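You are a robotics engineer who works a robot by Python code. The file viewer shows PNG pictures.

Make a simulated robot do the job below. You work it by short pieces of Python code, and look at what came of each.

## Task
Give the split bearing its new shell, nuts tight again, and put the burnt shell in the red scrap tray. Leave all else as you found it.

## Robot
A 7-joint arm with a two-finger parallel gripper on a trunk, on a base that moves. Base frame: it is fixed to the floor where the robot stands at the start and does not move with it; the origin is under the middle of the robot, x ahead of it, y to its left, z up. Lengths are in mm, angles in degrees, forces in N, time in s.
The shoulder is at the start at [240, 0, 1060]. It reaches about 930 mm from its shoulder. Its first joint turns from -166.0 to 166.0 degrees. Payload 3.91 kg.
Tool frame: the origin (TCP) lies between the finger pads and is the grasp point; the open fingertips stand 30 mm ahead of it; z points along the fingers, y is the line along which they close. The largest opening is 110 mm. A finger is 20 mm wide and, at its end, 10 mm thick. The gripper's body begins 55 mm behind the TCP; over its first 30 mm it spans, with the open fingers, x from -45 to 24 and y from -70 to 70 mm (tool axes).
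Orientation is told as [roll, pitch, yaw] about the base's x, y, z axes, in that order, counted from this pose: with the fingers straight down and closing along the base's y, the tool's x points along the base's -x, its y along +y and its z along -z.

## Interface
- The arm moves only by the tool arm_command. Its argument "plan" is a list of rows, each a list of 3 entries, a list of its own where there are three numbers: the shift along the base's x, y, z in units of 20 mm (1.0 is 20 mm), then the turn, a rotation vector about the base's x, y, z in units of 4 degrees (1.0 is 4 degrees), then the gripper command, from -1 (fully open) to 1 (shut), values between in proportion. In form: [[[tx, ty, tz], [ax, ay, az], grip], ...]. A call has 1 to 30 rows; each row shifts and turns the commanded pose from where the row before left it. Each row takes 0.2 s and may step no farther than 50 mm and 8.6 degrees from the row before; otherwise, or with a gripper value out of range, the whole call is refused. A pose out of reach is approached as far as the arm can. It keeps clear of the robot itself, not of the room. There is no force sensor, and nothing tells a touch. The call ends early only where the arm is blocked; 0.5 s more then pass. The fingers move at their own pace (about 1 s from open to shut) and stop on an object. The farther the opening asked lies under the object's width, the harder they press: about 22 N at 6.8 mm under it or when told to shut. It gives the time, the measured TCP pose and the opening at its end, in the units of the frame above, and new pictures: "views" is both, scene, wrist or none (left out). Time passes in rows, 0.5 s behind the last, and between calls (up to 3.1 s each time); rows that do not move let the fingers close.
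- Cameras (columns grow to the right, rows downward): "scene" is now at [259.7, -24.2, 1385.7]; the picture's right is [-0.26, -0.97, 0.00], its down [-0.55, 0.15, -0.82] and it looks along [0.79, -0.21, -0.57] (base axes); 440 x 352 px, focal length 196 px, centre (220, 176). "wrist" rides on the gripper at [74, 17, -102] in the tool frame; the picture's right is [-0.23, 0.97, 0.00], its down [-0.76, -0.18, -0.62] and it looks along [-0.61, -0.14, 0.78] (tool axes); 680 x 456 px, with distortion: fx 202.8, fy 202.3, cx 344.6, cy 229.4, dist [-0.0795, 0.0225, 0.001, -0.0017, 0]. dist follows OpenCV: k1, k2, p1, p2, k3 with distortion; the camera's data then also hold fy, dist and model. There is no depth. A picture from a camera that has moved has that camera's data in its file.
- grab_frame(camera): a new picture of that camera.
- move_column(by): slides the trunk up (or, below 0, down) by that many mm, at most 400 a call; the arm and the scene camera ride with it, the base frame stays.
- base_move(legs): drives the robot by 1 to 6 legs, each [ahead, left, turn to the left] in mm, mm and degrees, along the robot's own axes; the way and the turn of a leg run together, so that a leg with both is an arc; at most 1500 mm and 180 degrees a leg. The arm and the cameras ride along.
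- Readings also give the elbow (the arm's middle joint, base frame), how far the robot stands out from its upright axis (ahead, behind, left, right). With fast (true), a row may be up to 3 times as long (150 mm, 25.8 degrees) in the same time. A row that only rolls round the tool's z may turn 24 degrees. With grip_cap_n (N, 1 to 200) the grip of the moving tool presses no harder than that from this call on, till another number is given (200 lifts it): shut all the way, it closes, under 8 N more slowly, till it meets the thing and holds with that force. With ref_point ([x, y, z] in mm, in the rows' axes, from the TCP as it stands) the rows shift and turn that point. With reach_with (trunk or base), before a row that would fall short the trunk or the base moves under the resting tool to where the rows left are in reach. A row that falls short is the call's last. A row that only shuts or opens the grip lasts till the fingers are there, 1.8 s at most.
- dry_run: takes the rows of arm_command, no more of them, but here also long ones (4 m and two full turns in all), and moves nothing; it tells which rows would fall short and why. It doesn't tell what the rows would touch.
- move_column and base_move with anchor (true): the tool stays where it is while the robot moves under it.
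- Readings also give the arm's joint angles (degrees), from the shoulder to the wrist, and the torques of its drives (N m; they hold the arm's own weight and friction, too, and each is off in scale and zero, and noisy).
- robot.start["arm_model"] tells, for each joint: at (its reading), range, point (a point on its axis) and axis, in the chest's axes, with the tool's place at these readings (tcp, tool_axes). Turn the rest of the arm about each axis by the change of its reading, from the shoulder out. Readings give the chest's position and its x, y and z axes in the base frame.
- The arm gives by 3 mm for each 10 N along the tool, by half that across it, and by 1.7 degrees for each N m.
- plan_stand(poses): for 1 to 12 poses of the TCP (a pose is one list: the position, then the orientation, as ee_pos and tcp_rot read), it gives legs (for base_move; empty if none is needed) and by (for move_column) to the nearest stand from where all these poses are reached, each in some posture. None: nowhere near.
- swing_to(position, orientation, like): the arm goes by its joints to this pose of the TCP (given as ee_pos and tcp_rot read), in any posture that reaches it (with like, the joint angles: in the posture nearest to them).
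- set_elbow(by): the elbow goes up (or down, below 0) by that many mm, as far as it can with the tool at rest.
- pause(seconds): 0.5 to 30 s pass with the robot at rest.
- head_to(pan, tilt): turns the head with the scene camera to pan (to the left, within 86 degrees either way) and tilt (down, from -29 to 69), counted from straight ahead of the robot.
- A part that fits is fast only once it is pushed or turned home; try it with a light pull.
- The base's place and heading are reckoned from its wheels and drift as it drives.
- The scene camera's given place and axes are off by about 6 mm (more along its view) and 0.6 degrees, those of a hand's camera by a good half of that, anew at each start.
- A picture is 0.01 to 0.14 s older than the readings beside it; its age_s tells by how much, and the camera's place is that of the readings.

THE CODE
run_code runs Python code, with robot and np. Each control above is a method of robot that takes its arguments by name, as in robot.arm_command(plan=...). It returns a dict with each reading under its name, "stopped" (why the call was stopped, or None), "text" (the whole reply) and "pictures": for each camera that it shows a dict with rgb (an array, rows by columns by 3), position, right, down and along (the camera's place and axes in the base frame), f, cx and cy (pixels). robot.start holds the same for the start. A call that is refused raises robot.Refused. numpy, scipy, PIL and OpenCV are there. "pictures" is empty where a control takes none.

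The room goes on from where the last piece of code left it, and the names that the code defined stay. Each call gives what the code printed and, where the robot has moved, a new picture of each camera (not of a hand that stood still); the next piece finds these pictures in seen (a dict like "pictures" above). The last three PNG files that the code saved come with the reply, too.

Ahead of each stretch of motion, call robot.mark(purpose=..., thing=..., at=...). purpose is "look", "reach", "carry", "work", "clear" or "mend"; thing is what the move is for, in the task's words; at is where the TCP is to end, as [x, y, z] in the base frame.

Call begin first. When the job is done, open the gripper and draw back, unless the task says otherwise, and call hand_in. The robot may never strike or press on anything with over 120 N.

Request:
begin()

```text
The code runs in /workdir/runs/start0.
time: 0.0
ee_pos: [554.4, -36.0, 1178.9]
tcp_rot: [0.0, 0.0, 0.0]
opening: 110.0
joint angles: [-59.9, 114.3, 50.0, 113.7, 48.8, 111.8, 109.0]
joint torques: [0.25, 10.45, -6.13, -4.53, 0.05, 0.01, -0.08]
elbow: [420.9, 261.9, 1228.8]
trunk travel left (down, up): [-575.0, 107.0]
robot x, y, heading: [-0.9, 1.0, -0.1]
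stands out: [600.0, 340.0, 340.0, 340.0]
chest position: [139.9, 1.0, 1060.0]
chest axes: [[1.0, 0.0, 0.0], [0.0, 1.0, 0.0], [0.0, 0.0, 1.0]]
head pan, tilt: [-15.1, 34.9]
at 0 s; pictures: scene, wrist
```

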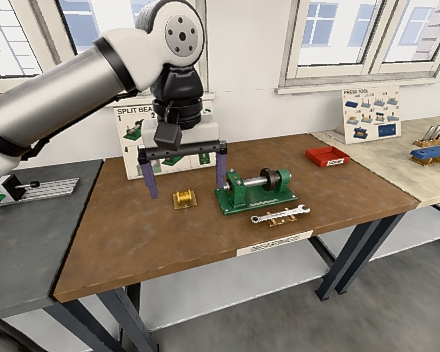

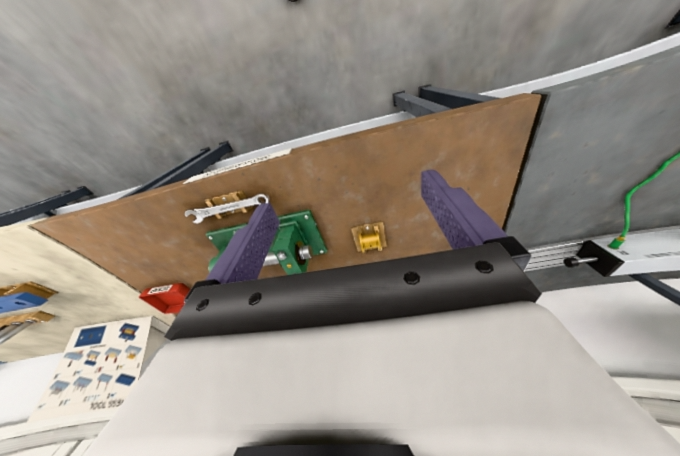

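```python
from PIL import Image
import cv2, json
st=robot.start
print({k:v for k,v in st.items() if k not in('pictures',)})
for k,p in st['pictures'].items():
    print(k,{a:(b if a!='rgb' else b.shape) for a,b in p.items()})
def up(img,box,s,name):
    im=Image.fromarray(img).crop(box); im=im.resize((int(im.width*s),int(im.height*s)),Image.LANCZOS); im.save(name)
up(st['pictures']['scene']['rgb'],(100,80,360,270),5,'a.png')
up(st['pictures']['wrist']['rgb'],(130,140,430,330),4,'b.png')
```

```text
{'stopped': None, 'text': 'time: 0.0\nee_pos: [554.4, -36.0, 1178.9]\ntcp_rot: [0.0, 0.0, 0.0]\nopening: 110.0\njoint angles: [-59.9, 114.3, 50.0, 113.7, 48.8, 111.8, 109.0]\njoint torques: [0.25, 10.45, -6.13, -4.53, 0.05, 0.01, -0.08]\nelbow: [420.9, 261.9, 1228.8]\ntrunk travel left (down, up): [-575.0, 107.0]\nrobot x, y, heading: [-0.9, 1.0, -0.1]\nstands out: [600.0, 340.0, 340.0, 340.0]\nchest position: [139.9, 1.0, 1060.0]\nchest axes: [[1.0, 0.0, 0.0], [0.0, 1.0, 0.0], [0.0, 0.0, 1.0]]\nhead pan, tilt: [-15.1, 34.9]', 'time': 0.0, 'ee_pos': [554.4, -36.0, 1178.9], 'tcp_rot': [0.0, 0.0, 0.0], 'opening': 110.0, 'joint angles': [-59.9, 114.3, 50.0, 113.7, 48.8, 111.8, 109.0], 'joint torques': [0.25, 10.45, -6.13, -4.53, 0.05, 0.01, -0.08], 'elbow': [420.9, 261.9, 1228.8], 'trunk travel left (down, up)': [-575.0, 107.0], 'robot x, y, heading': [-0.9, 1.0, -0.1], 'stands out': [600.0, 340.0, 340.0, 340.0], 'chest position': [139.9, 1.0, 1060.0], 'chest axes': [[1.0, 0.0, 0.0], [0.0, 1.0, 0.0], [0.0, 0.0, 1.0]], 'head pan, tilt': [-15.1, 34.9], 'arm_model': {'at': [-59.92, 114.3, 50.0, 113.68, 48.76, 111.81, 108.99], 'range': [[-164.0, 164.0], [-66.0, 124.0], [-147.0, 147.0], [2.0, 147.0], [-164.0, 164.0], [-115.0, 115.0], [-172.0, 172.0]], 'point': [[100.0, 0.0, 100.0], [100.0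, 0.0, 0.0], [149.3, 85.2, 44.4], [283.1, 262.3, 168.8], [340.2, 178.0, 233.2], [414.2, -37.0, 324.0], [414.2, -36.9, 254.0]], 'axis': [[0.0, 0.0, -1.0], [0.8654, -0.5012, 0.0], [0.4568, 0.7887, 0.4115], [0.7142, -0.0493, -0.6982], [0.3023, -0.878, 0.3712], [0.9455, 0.3255, 0.0], [-0.0001, 0.0003, -1.0]], 'slides': [False, False, False, False, False, False, False], 'tcp': [414.2, -36.9, 119.0], 'tool_axes': [[-1.0, -0.0001, 0.0001], [-0.0001, 1.0, 0.0003], [-0.0001, 0.0003, -1.0]]}}
scene {'position': array([ 259.7,  -24.2, 1385.7]), 'right': array([-0.2606, -0.9654,  0.    ]), 'down': array([-0.5519,  0.149 , -0.8205]), 'along': array([ 0.7921, -0.2138, -0.5717]), 'f': 195.6, 'cx': 220.0, 'cy': 176.0, 'age_s': 0.035, 'rgb': (352, 440, 3)}
wrist {'position': array([ 479.9,  -20.5, 1279.5]), 'right': array([ 0.2275,  0.9738, -0.0011]), 'down': array([ 0.7603, -0.1769,  0.6251]), 'along': array([ 0.6085, -0.1431, -0.7805]), 'f': 202.8, 'cx': 344.6, 'cy': 229.4, 'fy': 202.3, 'dist': array([-0.0795,  0.0225,  0.001 , -0.0017,  0.    ]), 'model': 'radial', 'age_s': 0.03, 'rgb': (456, 680, 3)}
at 0 s; pictures: a.png, b.png
```

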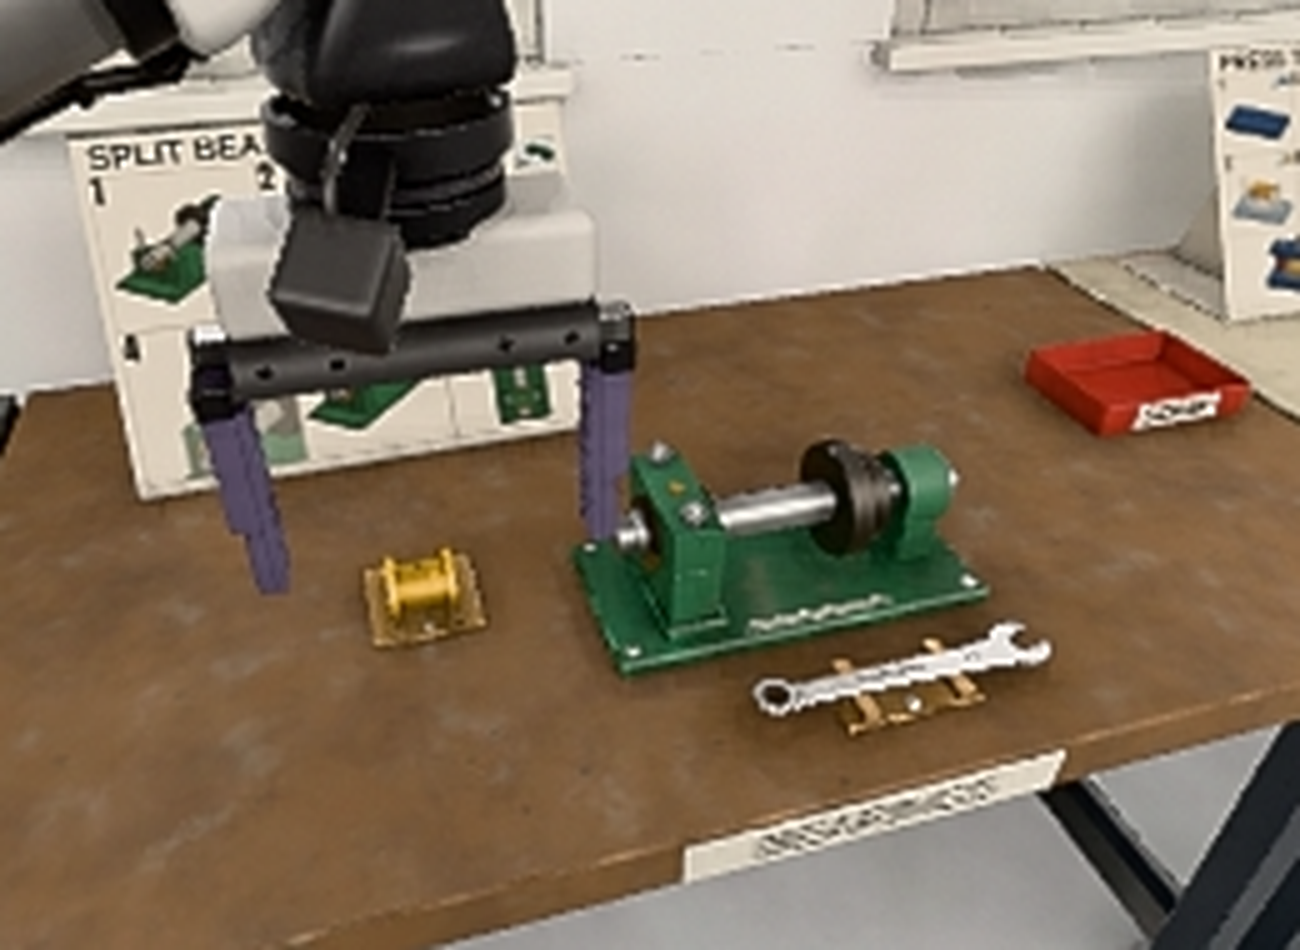

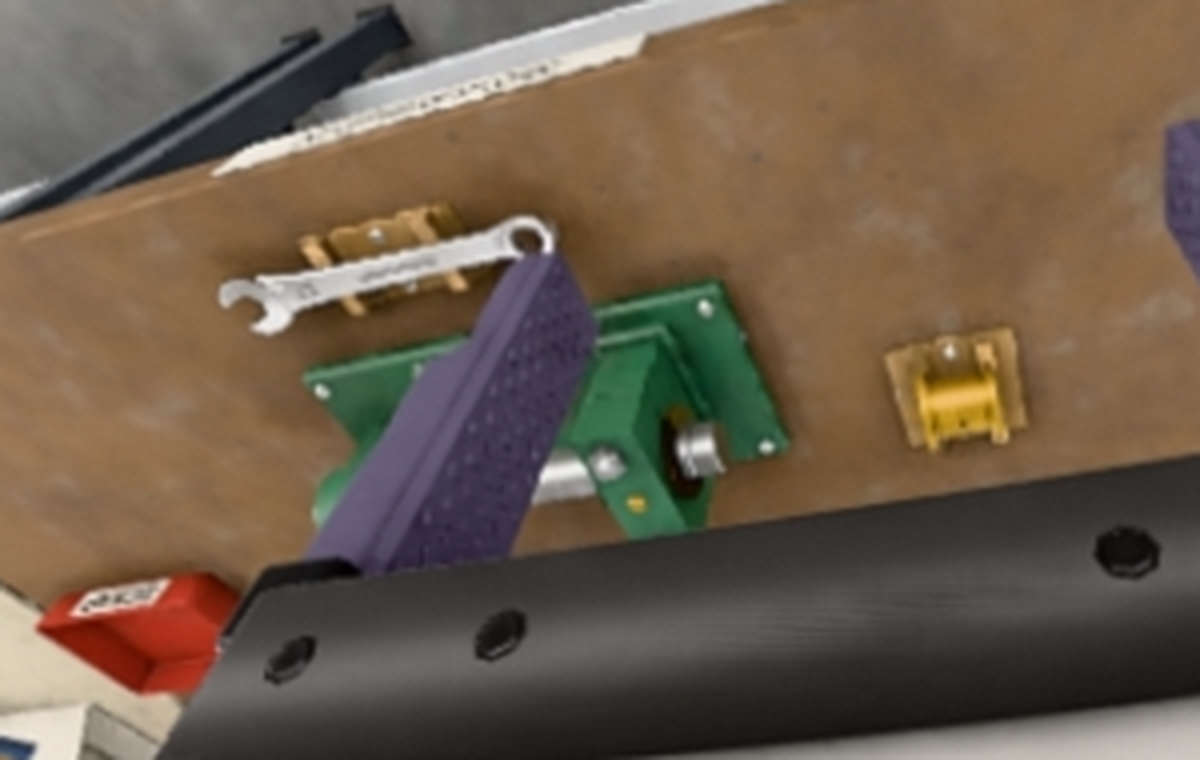

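```python
from scipy.spatial.transform import Rotation as Rot
np.set_printoptions(precision=2,suppress=True,linewidth=160)
def ray(p,uv):
    u,v=uv
    if 'dist' in p:
        K=np.array([[p['f'],0,p['cx']],[0,p['fy'],p['cy']],[0,0,1.]])
        x,y=cv2.undistortPointsIter(np.array([[[u,v]]],float),K,np.array(p['dist'],float),None,None,(3,100,1e-10))[0,0]
    else: x,y=(u-p['cx'])/p['f'],(v-p['cy'])/p['f']
    d=x*p['right']+y*p['down']+p['along']; return np.array(p['position'],float),d/np.linalg.norm(d)
def proj(p,X):
    X=np.atleast_2d(np.array(X,float))-p['position']
    x=X@p['right']/(X@p['along']); y=X@p['down']/(X@p['along'])
    if 'dist' in p:
        k1,k2,p1,p2,k3=p['dist']; r2=x*x+y*y; k=1+k1*r2+k2*r2*r2+k3*r2**3
        x,y=x*k+2*p1*x*y+p2*(r2+2*x*x), y*k+p1*(r2+2*y*y)+2*p2*x*y
        return np.c_[p['f']*x+p['cx'],p['fy']*y+p['cy']]
    return np.c_[p['f']*x+p['cx'],p['f']*y+p['cy']]
def tri(obs):
    A=np.zeros((3,3));b=np.zeros(3);rs=[ray(p,uv) for p,uv in obs]
    for o,d in rs:
        M=np.eye(3)-np.outer(d,d);A+=M;b+=M@o
    X=np.linalg.solve(A,b)
    return X,np.array([np.linalg.norm(np.cross(X-o,d)) for o,d in rs])
def onz(p,uv,z):
    o,d=ray(p,uv); return o+d*(z-o[2])/d[2]
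S0=st['pictures']['scene'];W0=st['pictures']['wrist']
a=lambda x,y:(x/5+100,y/5+80); b=lambda x,y:(x/4+130,y/4+140)
for n,s,w in [('FL',(633,651),(705,307)),('FR',(968,581),(321,390)),('BL',(590,548),(766,447)),('ring',(775,695),(528,237)),('nutF',(694,511),(606,461)),('oil',(677,487),(637,503)),('shellscrew',(431,629),(950,349)),('spscrew',(913,704),(377,235)),('lblL',(684,850),(643,36)),('lblR',(1066,752),(215,173)),('trayFL',(1100,400),(205,575))]:
    print(n,*tri([(S0,a(*s)),(W0,b(*w))]))
```

```text
FL [ 716.77 -167.98  907.35] [3.57 3.57]
FR [ 726.65 -435.13  900.24] [3.75 3.75]
BL [ 831.12 -167.49  907.86] [3.91 3.91]
ring [ 650.07 -242.9   911.72] [4.08 4.08]
nutF [ 739.43 -214.93  998.57] [4.82 4.82]
oil [ 784.86 -219.66  986.36] [4.32 4.32]
shellscrew [774.66 -37.96 909.08] [2.84 2.84]
spscrew [ 638.78 -340.91  887.62] [3.33 3.33]
lblL [ 570.52 -151.85  893.68] [6.25 6.25]
lblR [ 586.49 -424.67  872.05] [4.68 4.68]
trayFL [ 869.23 -645.24  928.15] [19.16 19.16]
at 0 s; pictures: none, as the robot has not moved
```

```python
for n,s in [('trayFL',(1100,435)),('trayFR',(1243,412)),('trayBL',(1030,388)),('cardL',(143,500)),('cardR',(580,430)),('edgeL',(290,943)),('edgeR',(1299,680)),('backR',(1040,265)),('backL',(30,392))]:
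    print(n,onz(S0,a(*s),888))
poses=[[650,-340,905,0,0,0],[740,-215,1000,0,0,0],[830,-215,1000,0,0,0],[800,-40,910,0,0,0],[900,-680,960,0,0,0],[830,-320,1060,0,0,0]]
r=robot.plan_stand(poses=poses);print(r['text'] if r else r)
```

```text
trayFL [ 897.51 -689.93  888.  ]
trayFR [ 897.13 -854.79  888.  ]
trayBL [ 993.83 -680.68  888.  ]
cardL [1023.05  179.08  888.  ]
cardR [1035.39 -213.67  888.  ]
edgeL [577.68  60.16 888.  ]
edgeR [ 591.49 -611.97  888.  ]
backR [1272.32 -890.18  888.  ]
backL [1253.    311.13  888.  ]
legs: [[150.0, -450.0, 0.0]]
by: 0.0
at 0 s; pictures: scene, wrist
```

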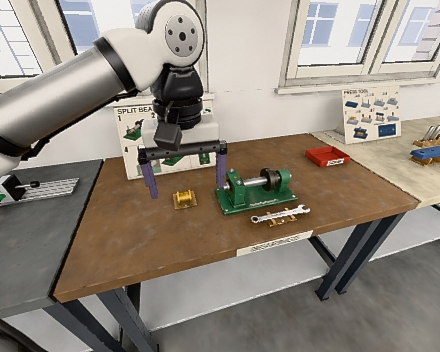

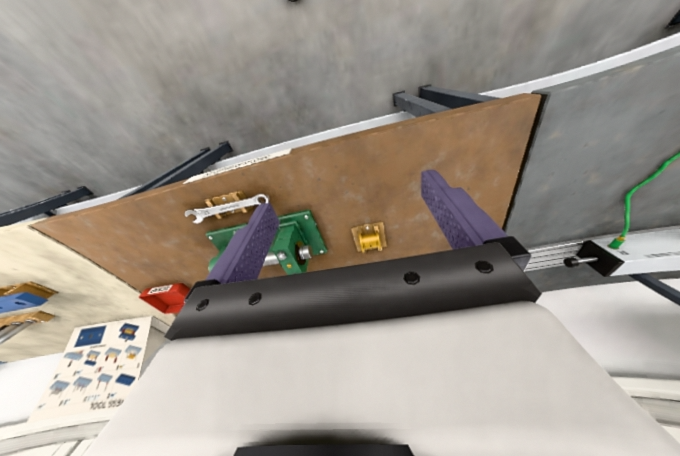

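```python
am=st['arm_model']
def fk(q):
    T=np.eye(4); pts=[]
    for i in range(7):
        p=np.array(am['point'][i]);ax=np.array(am['axis'][i]);ax=ax/np.linalg.norm(ax)
        pts.append((T@np.r_[p,1])[:3])
        R=Rot.from_rotvec(ax*np.radians(q[i]-am['at'][i])).as_matrix()
        M=np.eye(4);M[:3,:3]=R;M[:3,3]=p-R@p;T=T@M
    return (T@np.r_[am['tcp'],1])[:3],T[:3,:3]@np.array(am['tool_axes']).T,np.array(pts)
for e in (2,20,40,60,100,130,140,147):
    q=list(am['at']);q[3]=e;_,_,pts=fk(q);print(e,np.linalg.norm(pts[5]-pts[1]))
print(fk([0]*7))
for poses in ([[650,-340,905,0,0,0],[740,-215,1000,0,0,0],[830,-215,1000,0,0,0],[800,-40,910,0,0,0],[930,-730,950,0,0,0]],):
    print(robot.plan_stand(poses=poses)['text'])
```

```text
2 721.1060812998197
20 721.2907095224688
40 700.6801742234021
60 658.779826501107
100 516.8103743973578
130 368.1814942591976
140 312.5059650982558
147 272.0919980158665
(array([ 100.07,    0.07, -924.99]), array([[-1., -0., -0.],
       [-0.,  1.,  0.],
       [ 0.,  0., -1.]]), array([[ 100.  ,    0.  ,  100.  ],
       [ 100.  ,    0.  ,    0.  ],
       [  99.96,    0.04, -107.99],
       [ 135.26,    0.07, -359.97],
       [  99.93,    0.11, -475.15],
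       [ 100.  ,    0.13, -719.99],
       [ 100.07,    0.11, -789.99]]))
legs: [[150.0, -450.0, 0.0]]
by: 0.0
at 0 s; pictures: scene, wrist
```

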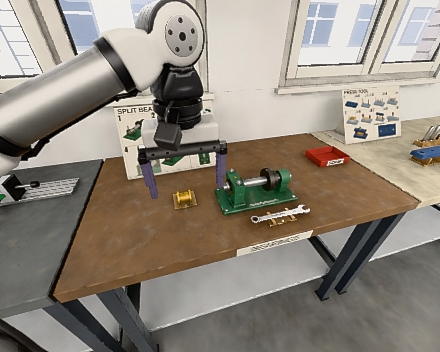

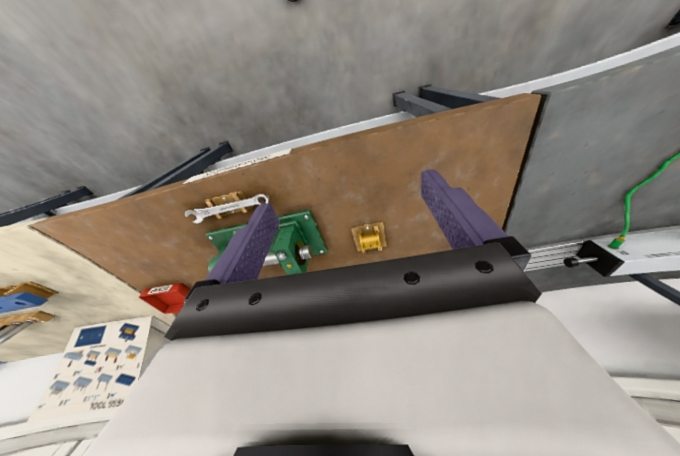

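```python
from scipy.spatial.transform import Slerp
import pickle
R0=np.diag([-1.,1,-1])
def Rm(rpy): return Rot.from_euler('xyz',rpy,degrees=True).as_matrix()@R0
def rpy(R): return Rot.from_matrix(R@R0).as_euler('xyz',degrees=True)
G={'pos':np.array(st['ee_pos']),'R':Rm(st['tcp_rot']),'g':-1.0,'last':st}
PICS=[]
def keep(r,tag=''):
    for k,p in r['pictures'].items():
        p=dict(p);p['cam']=k;p['tag']=tag;p['ee']=np.array(r.get('ee_pos',G['last']['ee_pos']));p['rot']=np.array(r.get('tcp_rot',G['last']['tcp_rot']));p['open']=r.get('opening',G['last']['opening']);PICS.append(p);print('pic',len(PICS)-1,k,tag)
keep(st,'start')
def gcmd(w): return float(np.clip(1-2*w/110,-1,1))
def rows_for(way,p0=None,Rc=None,g0=None):
    # way: list of (pos, rpy or None, grip or None, mm per row[, deg per row])
    p=np.array(G['pos'] if p0 is None else p0,float);R=G['R'] if Rc is None else Rc;g=G['g'] if g0 is None else g0;rows=[]
    for w in way:
        p1=p if w[0] is None else np.array(w[0],float);R1=R if w[1] is None else (Rm(w[1]) if np.ndim(w[1])==1 else w[1]);g1=g if w[2] is None else w[2]
        v=w[3];wv=w[4] if len(w)>4 else 8.0
        rv=np.degrees(Rot.from_matrix(R1@R.T).as_rotvec())
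        n=max(1,int(np.ceil(max(np.linalg.norm(p1-p)/v,np.linalg.norm(rv)/wv)-1e-6)))
        for i in range(n): rows.append([list(map(float,(p1-p)/n/20)),list(map(float,rv/n/4)),float(g1)])
        p,R,g=p1,R1,g1
    return rows,p,R,g
def show(r):
    print('t',r['time'],'pos',r['ee_pos'],'rot',r['tcp_rot'],'open',r['opening'],'stopped',r['stopped']);print('  q',r['joint angles'],'tau',r['joint torques'],'elbow',r['elbow'],'chest',r['chest position'])
def go(way,views='both',tag='',**kw):
    rows,p,R,g=rows_for(way)
    for i in range(0,len(rows),30):
        lastc=i+30>=len(rows)
        r=robot.arm_command(plan=rows[i:i+30],views=views if lastc else 'none',**kw)
        G['last']=r
        if r['stopped']: break
    G['g']=g
    if r['stopped']: G['pos']=np.array(r['ee_pos']);G['R']=Rm(r['tcp_rot']);print(r['text'])
    else: G['pos']=p;G['R']=R
    show(r);print('  err',np.array(r['ee_pos'])-p,np.degrees(Rot.from_matrix(Rm(r['tcp_rot'])@R.T).as_rotvec()));keep(r,tag);return r
def dry(way):
    rows,p,R,g=rows_for(way);print(len(rows),robot.dry_run(plan=rows[:30])['text'])
way=[([830,-40,1120],[0,-60,0],None,40)]
dry(way)
```

```text
pic 0 scene start
pic 1 wrist start
8 every row is in reach
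at 0 s; pictures: scene, wrist
```

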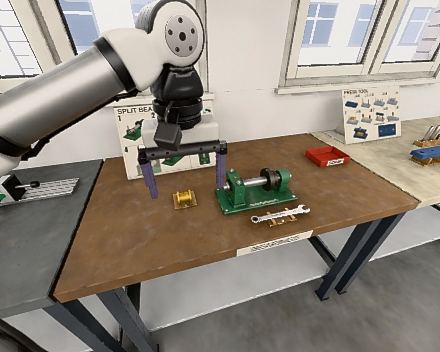

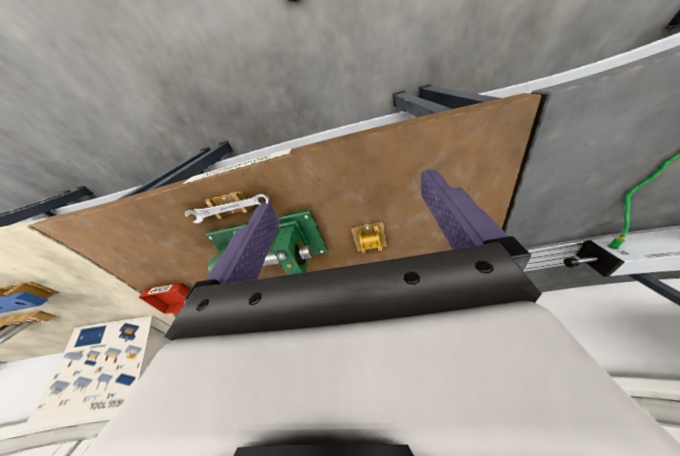

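```python
Rw=np.c_[W0['right'],W0['down'],W0['along']]
CAM_R=R0.T@Rw; CAM_p=R0.T@(W0['position']-np.array(st['ee_pos']))
def wcam(pos,R):
    if np.ndim(R)==1:R=Rm(R)
    p={k:W0[k] for k in('f','fy','cx','cy','dist')};M=R@CAM_R
    p.update(position=np.array(pos)+R@CAM_p,right=M[:,0],down=M[:,1],along=M[:,2]);return p
card=[[1023,179,888],[1035,-214,888],[1090,179,1140],[1100,-214,1140]]
print(proj(wcam([860,-30,1130],[0,-65,0]),card))
robot.mark(purpose='look',thing='split bearing instruction card',at=[860,-30,1130])
r=go([([860,-30,1130],[0,-65,0],None,40)],tag='card')
w=r['pictures']['wrist']['rgb']
Image.fromarray(w[::-1,::-1]).resize((1700,1140),Image.LANCZOS).save('a.png')
```

```text
[[512.04 -74.87]
 [195.62  57.21]
 [483.87 176.66]
 [265.65 218.92]]
t 2.3 pos [859.5, -33.1, 1132.1] rot [0.6, -64.7, -0.4] open 110.0 stopped None
  q [-53.5, 102.9, 74.4, 111.4, 130.2, 68.9, 112.3] tau [-0.07, 13.41, -8.7, -2.21, 0.93, -0.39, -0.12] elbow [472.9, 259.2, 1147.9] chest [139.8, 0.8, 1060.5]
  err [-0.5 -3.1  2.1] [0.26 0.3  0.14]
pic 2 scene card
pic 3 wrist card
at 2 s; pictures: scene, wrist, a.png
```

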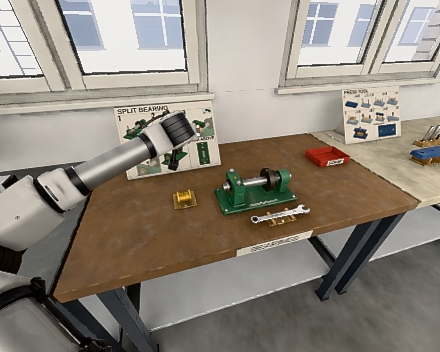

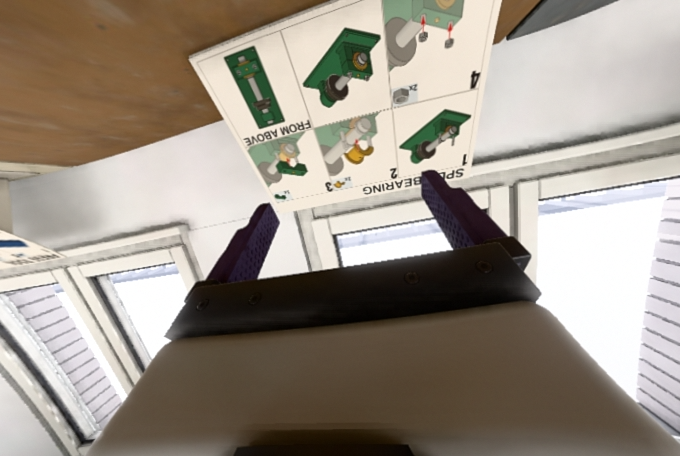

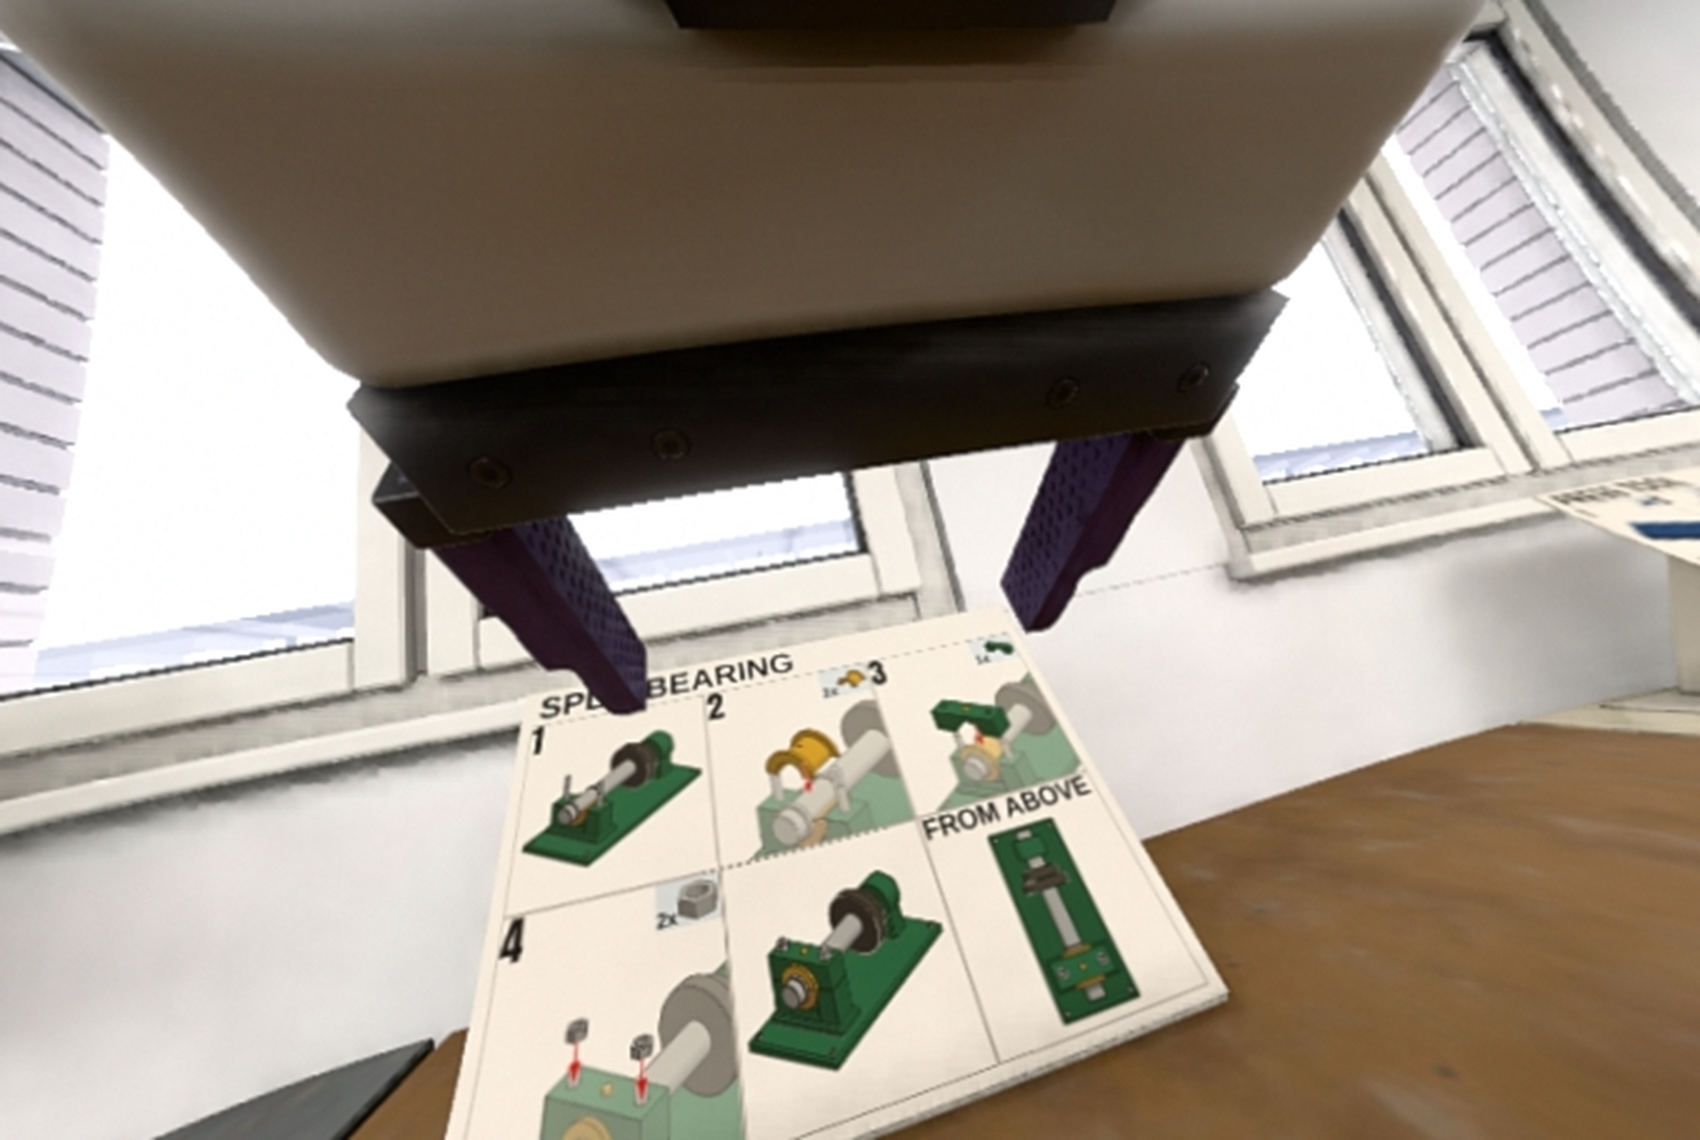

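```python
def avg(cam,n=6):
    ims=[];
    for i in range(n):
        r=robot.grab_frame(camera=cam);p=r['pictures'][cam];ims.append(p['rgb'].astype(float))
    p=dict(p);print('noise',np.std(ims,axis=0).mean());p['rgb']=np.clip(np.mean(ims,0)+.5,0,255).astype(np.uint8)
    p['cam']=cam;p['ee']=np.array(G['last']['ee_pos']);p['rot']=np.array(G['last']['tcp_rot']);p['open']=G['last']['opening'];p['tag']='avg'
    PICS.append(p);print('pic',len(PICS)-1,cam);return p
w=avg('wrist',4)['rgb']
up(np.ascontiguousarray(w[::-1,::-1]),(190,240,480,456),6,'a.png')
s=avg('scene',4)['rgb']
up(s,(165,150,325,240),10,'b.png')
```

```text
noise 2.810978501059852
pic 4 wrist
noise 0.6021920282594947
pic 5 scene
at 2 s; pictures: a.png, b.png
```

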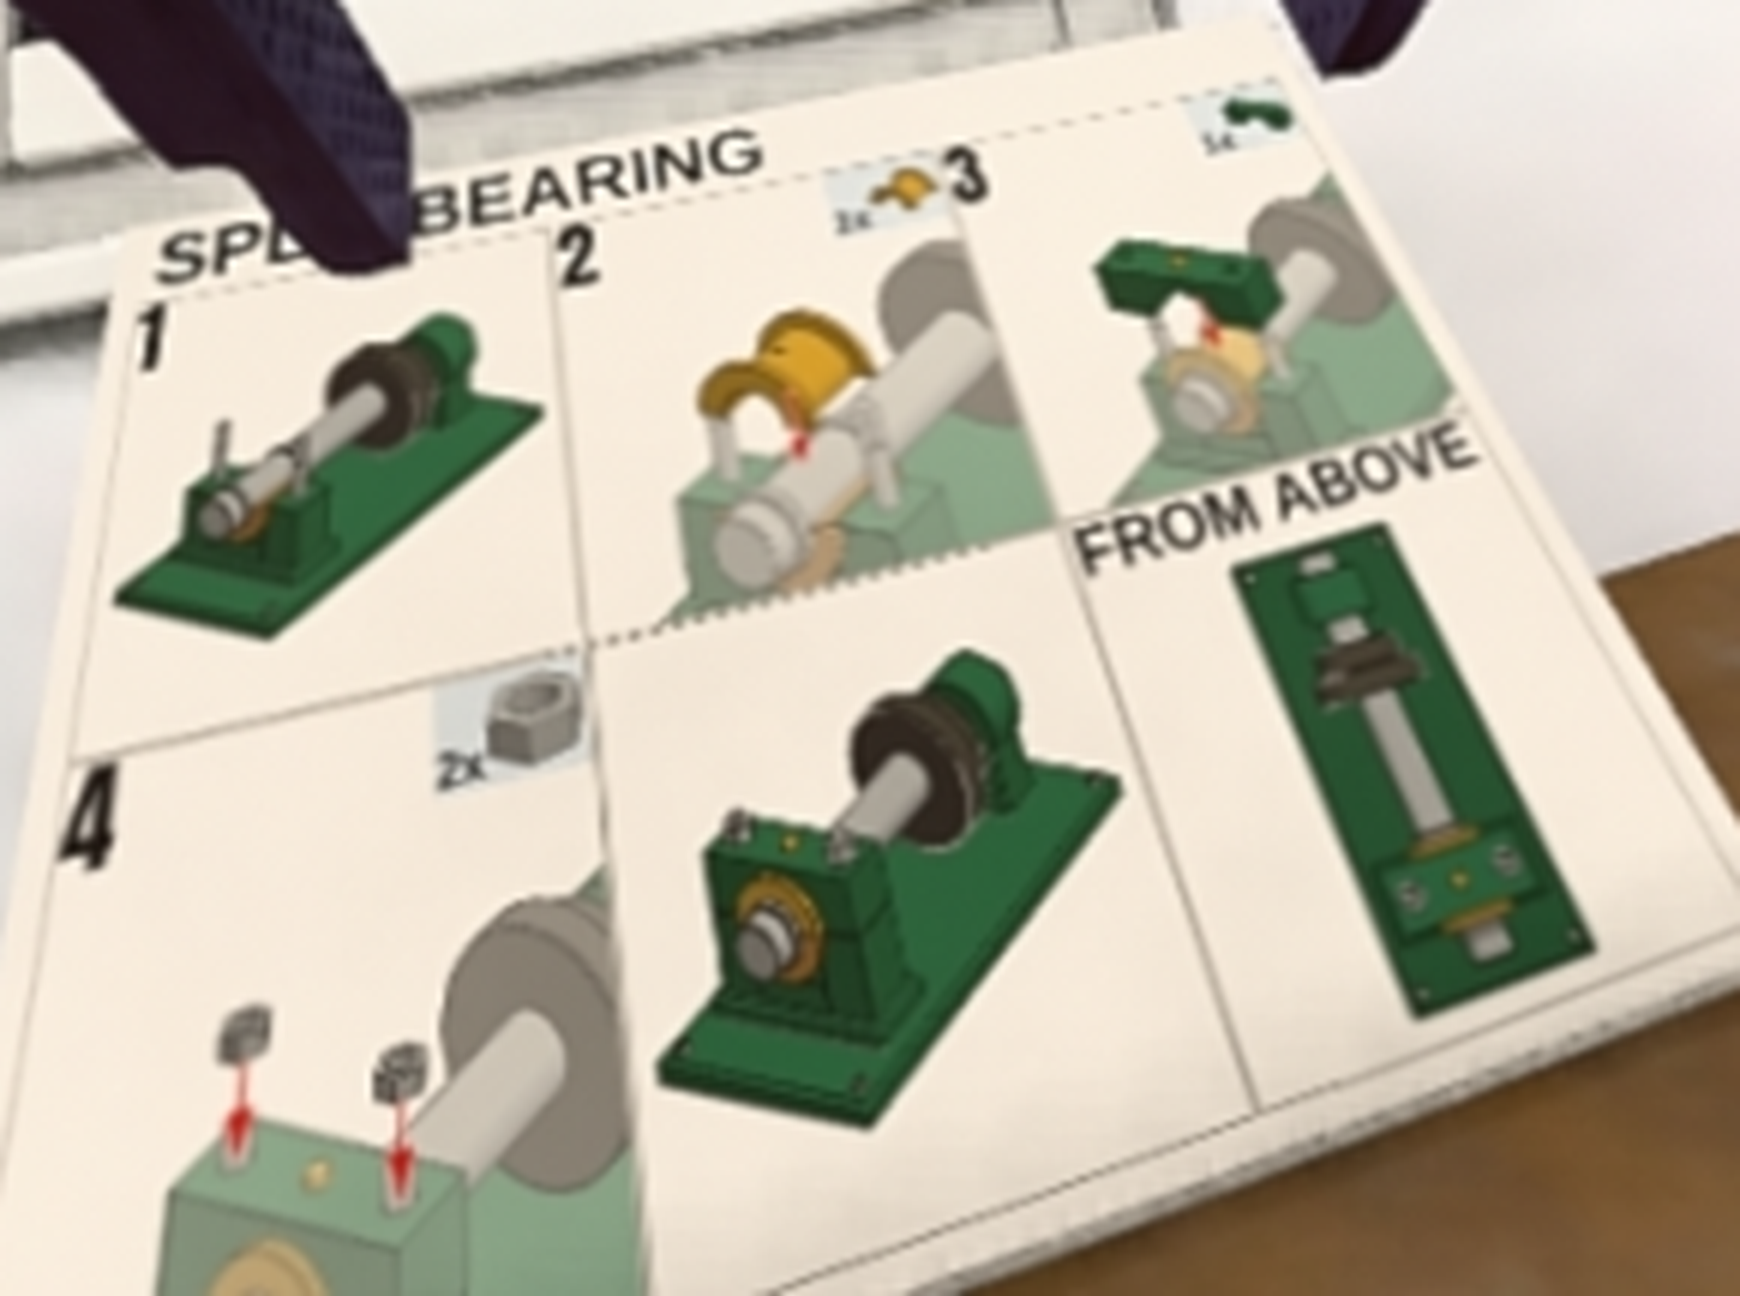

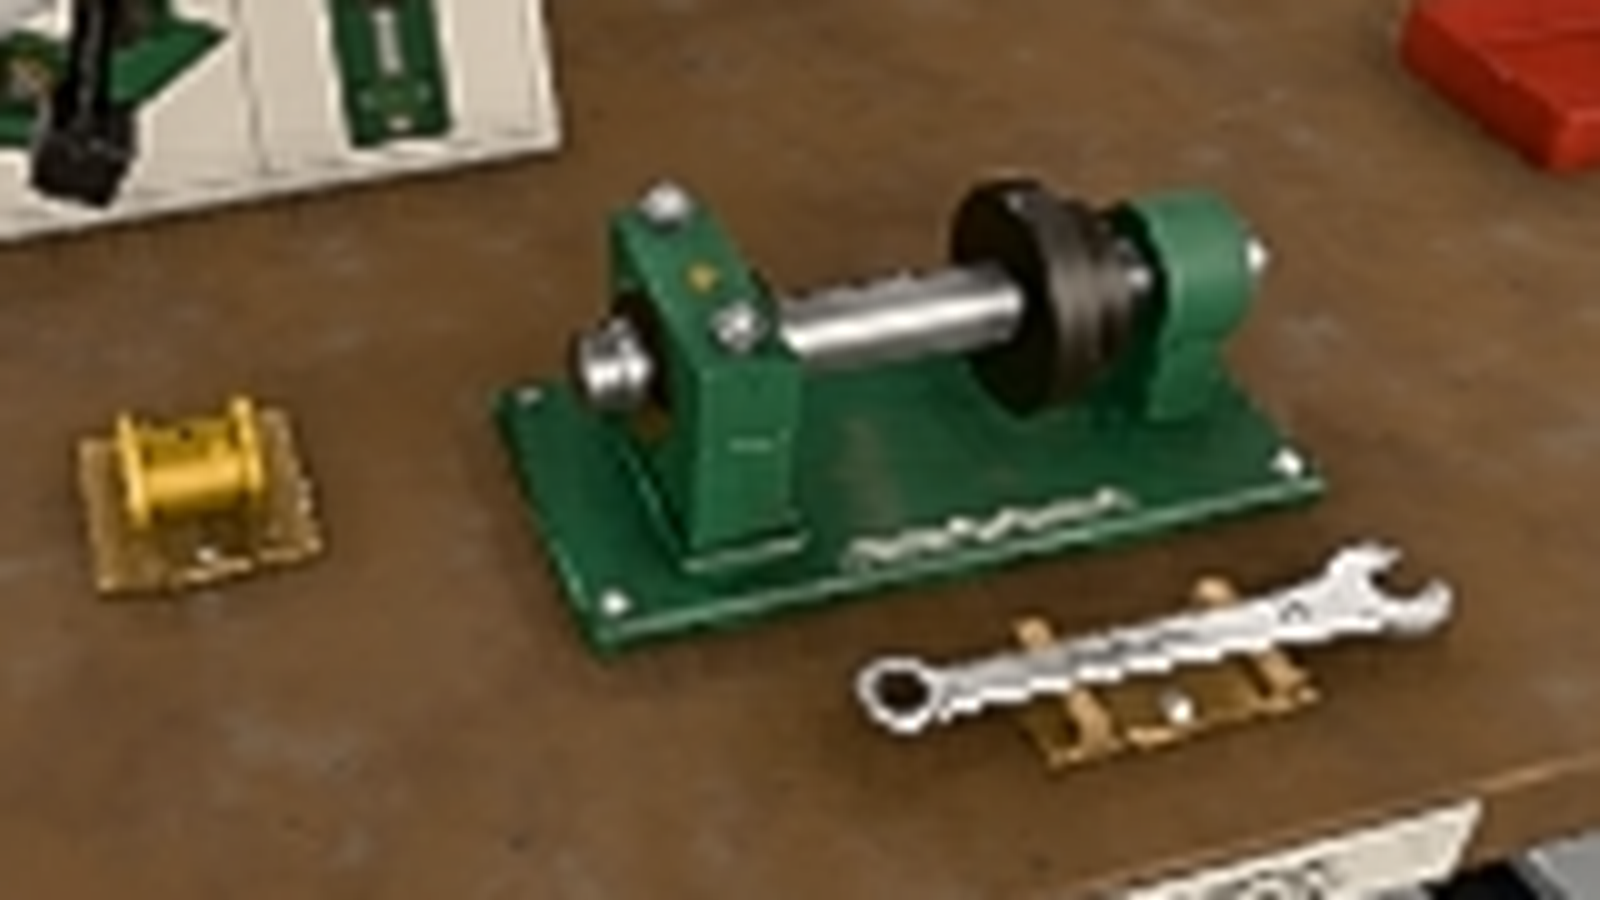

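```python
robot.mark(purpose='reach',thing='spanner',at=[960,-433,1132])
r=robot.base_move(legs=[[100,-400,0]]);G['last']=r;print(r['text']);keep(r,'stand')
G['pos']=np.array(r['ee_pos']);G['R']=Rm(r['tcp_rot'])
```

```text
time: 6.1
ee_pos: [956.4, -436.5, 1131.3]
tcp_rot: [0.5, -64.7, -1.1]
opening: 110.0
joint angles: [-53.6, 102.8, 74.5, 111.5, 130.5, 68.8, 112.2]
joint torques: [0.32, 13.64, -9.19, -2.08, 0.89, -0.46, -0.03]
elbow: [573.1, -141.9, 1150.0]
trunk travel left (down, up): [-575.0, 107.0]
robot x, y, heading: [95.6, -396.8, -0.5]
stands out: [892.0, 340.0, 340.0, 340.0]
chest position: [234.1, -398.8, 1060.4]
chest axes: [[1.0, -0.0098, 0.0], [0.0098, 1.0, -0.0003], [0.0, 0.0003, 1.0]]
head pan, tilt: [-15.1, 34.9]
pic 6 scene stand
at 6 s; pictures: scene, wrist
```

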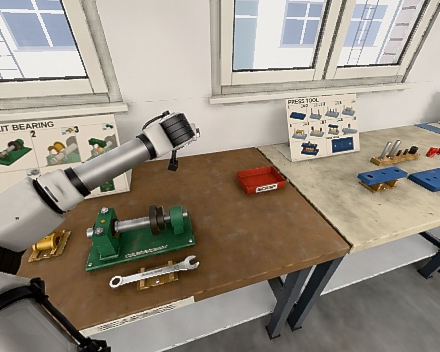

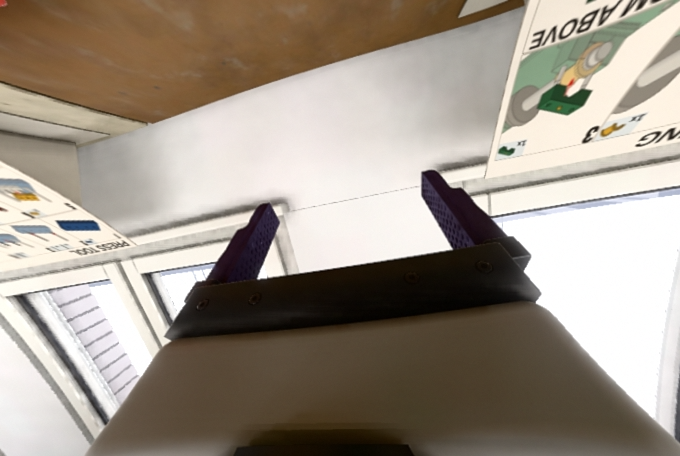

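```python
S1=avg('scene',4);s=S1['rgb']
up(s,(20,190,210,300),9,'a.png')
print({k:S1[k] for k in('position','right','down','along')})
```

```text
noise 0.601735545629754
pic 7 scene
{'position': array([ 354.6, -422.9, 1386.2]), 'right': array([-0.27, -0.96,  0.  ]), 'down': array([-0.55,  0.15, -0.82]), 'along': array([ 0.79, -0.22, -0.57])}
at 6 s; pictures: a.png
```

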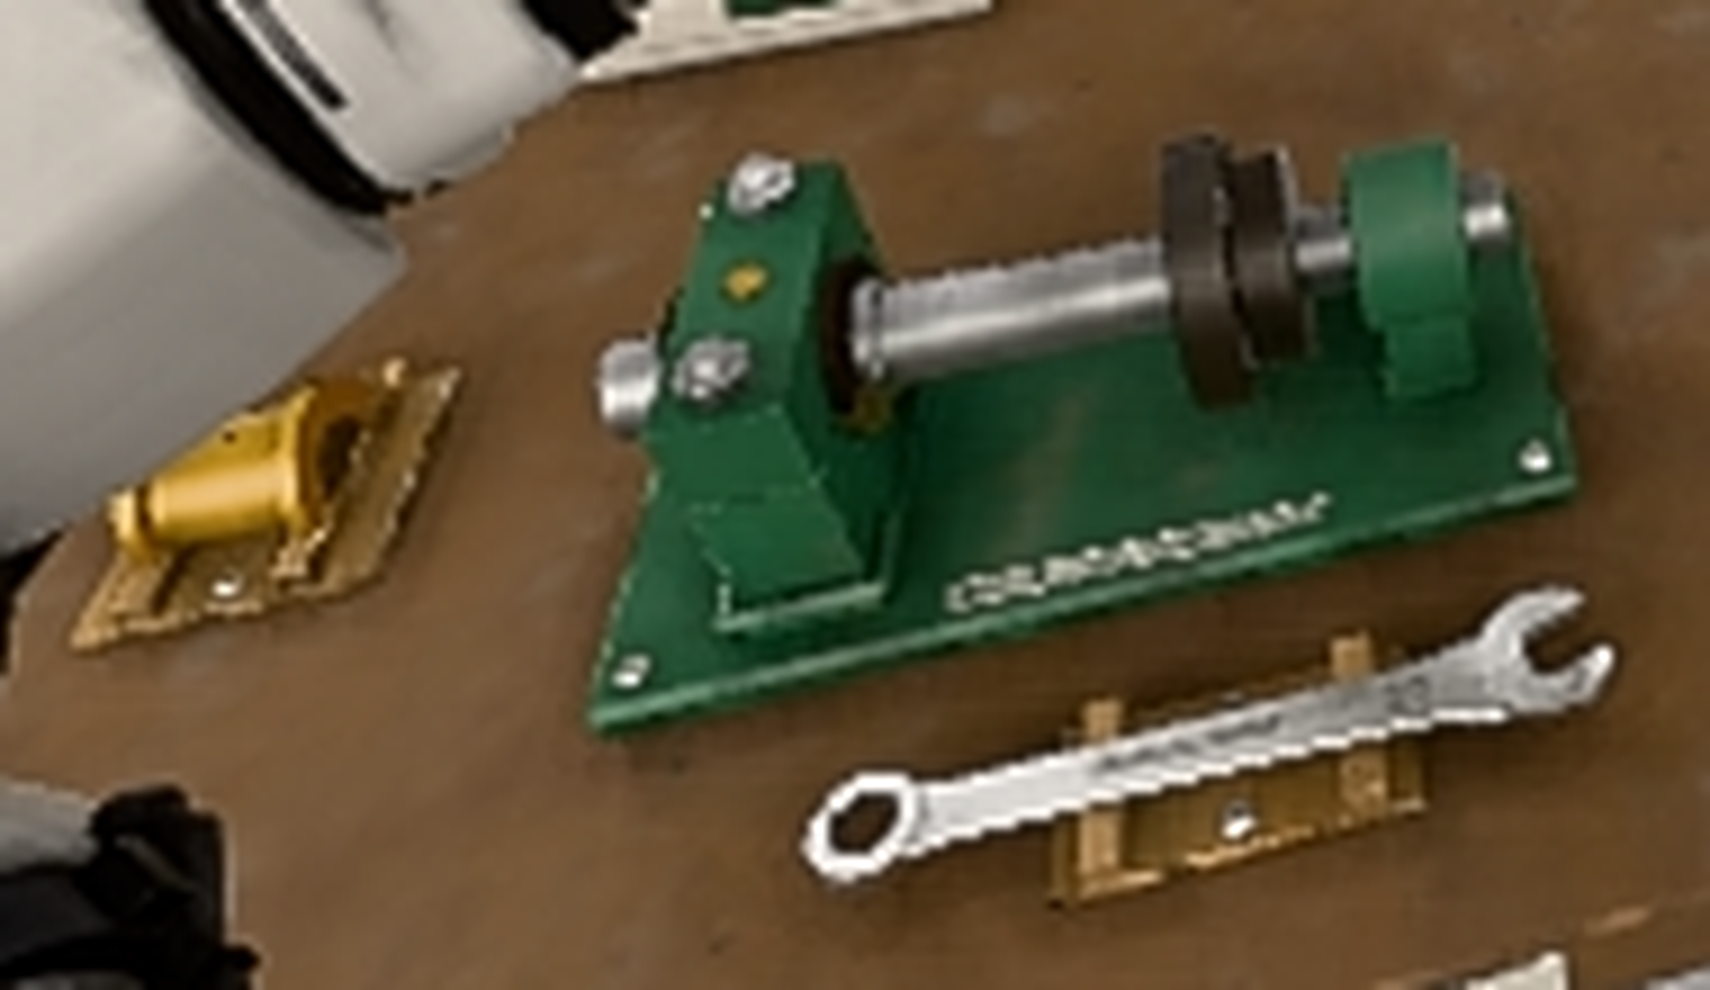

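```python
S0=PICS[5]
a=lambda x,y:(x/10+165,y/10+150); b=lambda x,y:(x/9+20,y/9+190)
for n,s,w in [('FL',(612,602),(629,668)),('FR',(1287,461),(1535,456)),('ring',(900,692),(862,822)),('nutF',(739,322),(710,368)),('nutB',(665,200),(760,180)),('oil',(702,276),(744,281)),('shellscrew',(207,555),(226,586)),('spscrew',(1179,707),(1238,820)),('shellhole',(186,435),(230,436)),('jaw',(1400,590),(1555,660)),('capFL',(703,372),(645,430)),('capFR',(800,362),(780,402)),('plateFL',(603,660),(597,735)),('rest1',(1033,628),(1102,712)),('rest2',(1213,588),(1351,645))]:
    print(n,*tri([(S0,a(*s)),(S1,b(*w))]))
```

```text
FL [ 724.98 -172.16  902.28] [0.22 0.22]
FR [ 726.92 -437.53  903.78] [0.85 0.85]
ring [ 653.21 -247.54  911.14] [0.16 0.16]
nutF [ 744.19 -220.38  998.4 ] [1.02 1.02]
nutB [ 820.11 -219.23  998.54] [1.4 1.4]
oil [ 781.69 -220.23  992.28] [0.29 0.29]
shellscrew [795.93 -40.   892.51] [0.42 0.42]
spscrew [ 635.9  -341.25  895.42] [0.02 0.02]
shellhole [832.36 -39.41 919.8 ] [0.42 0.42]
jaw [ 651.4  -432.31  909.57] [0.99 0.99]
capFL [ 733.08 -204.15  990.11] [0.22 0.22]
capFR [ 732.94 -237.61  988.91] [0.91 0.91]
plateFL [ 710.39 -164.24  892.65] [1.63 1.63]
rest1 [ 673.15 -305.87  904.25] [0.41 0.41]
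rest2 [ 675.17 -375.48  903.53] [0.22 0.22]
at 6 s; pictures: none, as the robot has not moved
```

```python
way=[([795,-275,1070],[0,0,90],None,40,8.4),([730,-280,1055],[0,0,180],None,40,8.4)]
dry(way)
robot.mark(purpose='reach',thing='spanner',at=[652,-330,927])
r=go(way[:1],views='none')
p=avg('wrist',3);Image.fromarray(p['rgb']).resize((1700,1140),Image.LANCZOS).save('a.png')
```

```text
24 every row is in reach
t 9.0 pos [794.6, -275.0, 1069.2] rot [-0.2, -0.4, 90.3] open 110.0 stopped None
  q [-68.6, 108.2, 73.3, 99.0, 69.2, 102.9, 53.8] tau [0.85, 14.3, -8.22, -2.56, 0.04, 0.03, -0.08] elbow [490.9, -96.3, 1180.3] chest [234.1, -399.3, 1060.4]
  err [-0.4  0.  -0.8] [ 0.4 -0.2  0.3]
noise 0.9710068219315791
pic 8 wrist
at 9 s; pictures: scene, wrist, a.png
```

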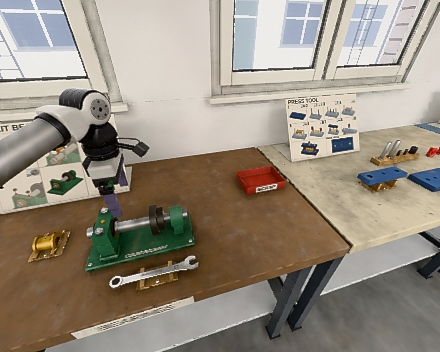

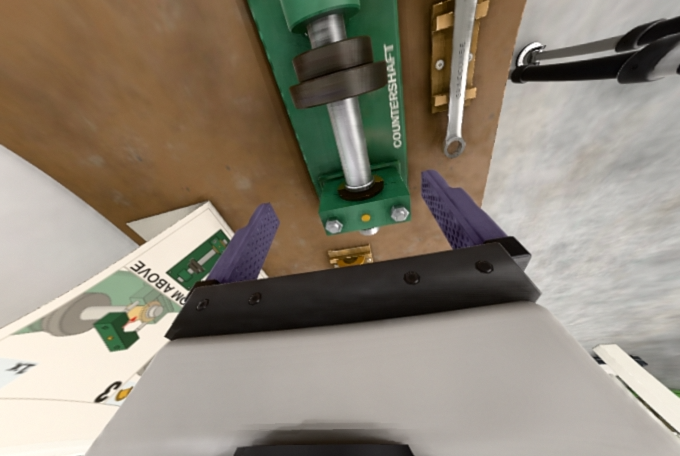

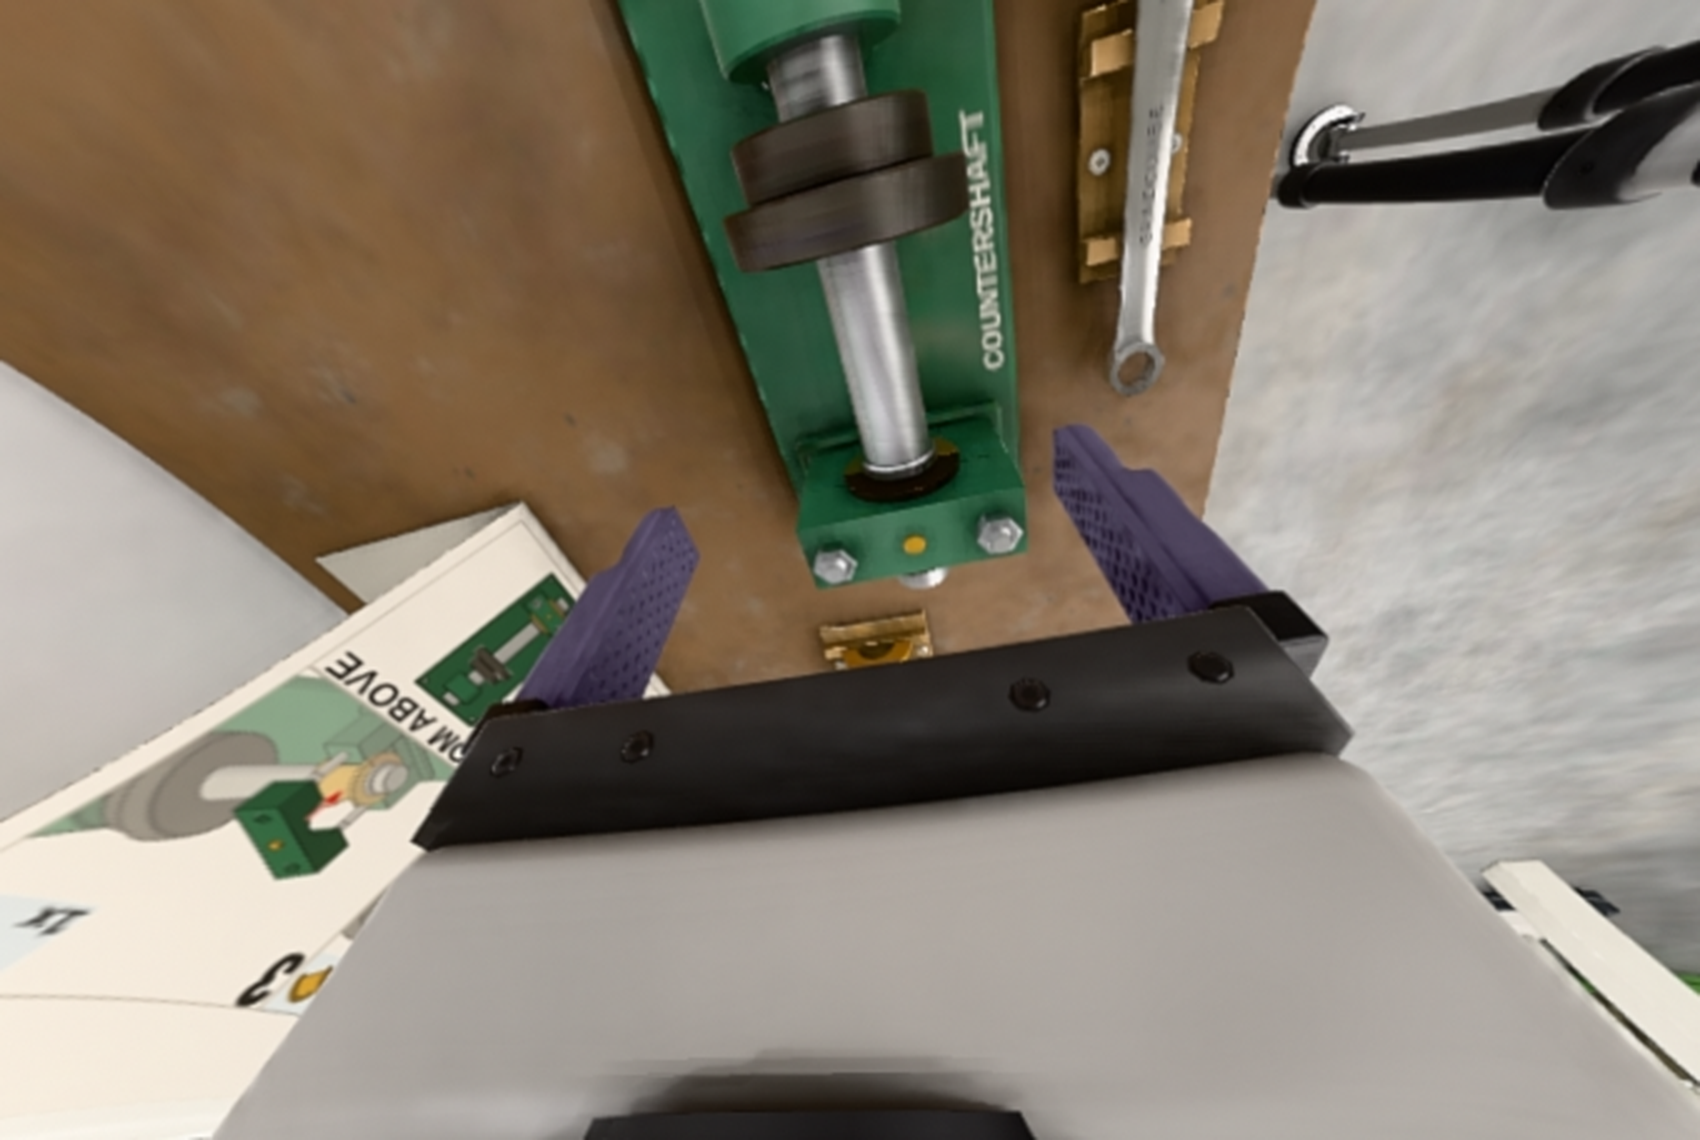

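```python
r=go([([730,-275,1052],[0,0,180],gcmd(44),40,8.4)],views='none')
p=avg('wrist',3);Image.fromarray(p['rgb']).resize((1700,1140),Image.LANCZOS).save('a.png')
s=avg('scene',2)
```

```text
t 11.6 pos [729.3, -275.7, 1051.9] rot [0.0, 0.2, 179.8] open 43.8 stopped None
  q [-80.5, 113.5, 74.1, 113.0, 62.3, 94.2, -37.3] tau [0.3, 12.08, -7.92, -3.74, -0.04, -0.05, -0.03] elbow [425.1, -84.8, 1213.8] chest [236.0, -398.6, 1061.5]
  err [-0.7 -0.7 -0.1] [-0.  -0.2 -0.2]
noise 2.150030904915931
pic 9 wrist
noise 0.39793065599173555
pic 10 scene
at 12 s; pictures: scene, wrist, a.png
```

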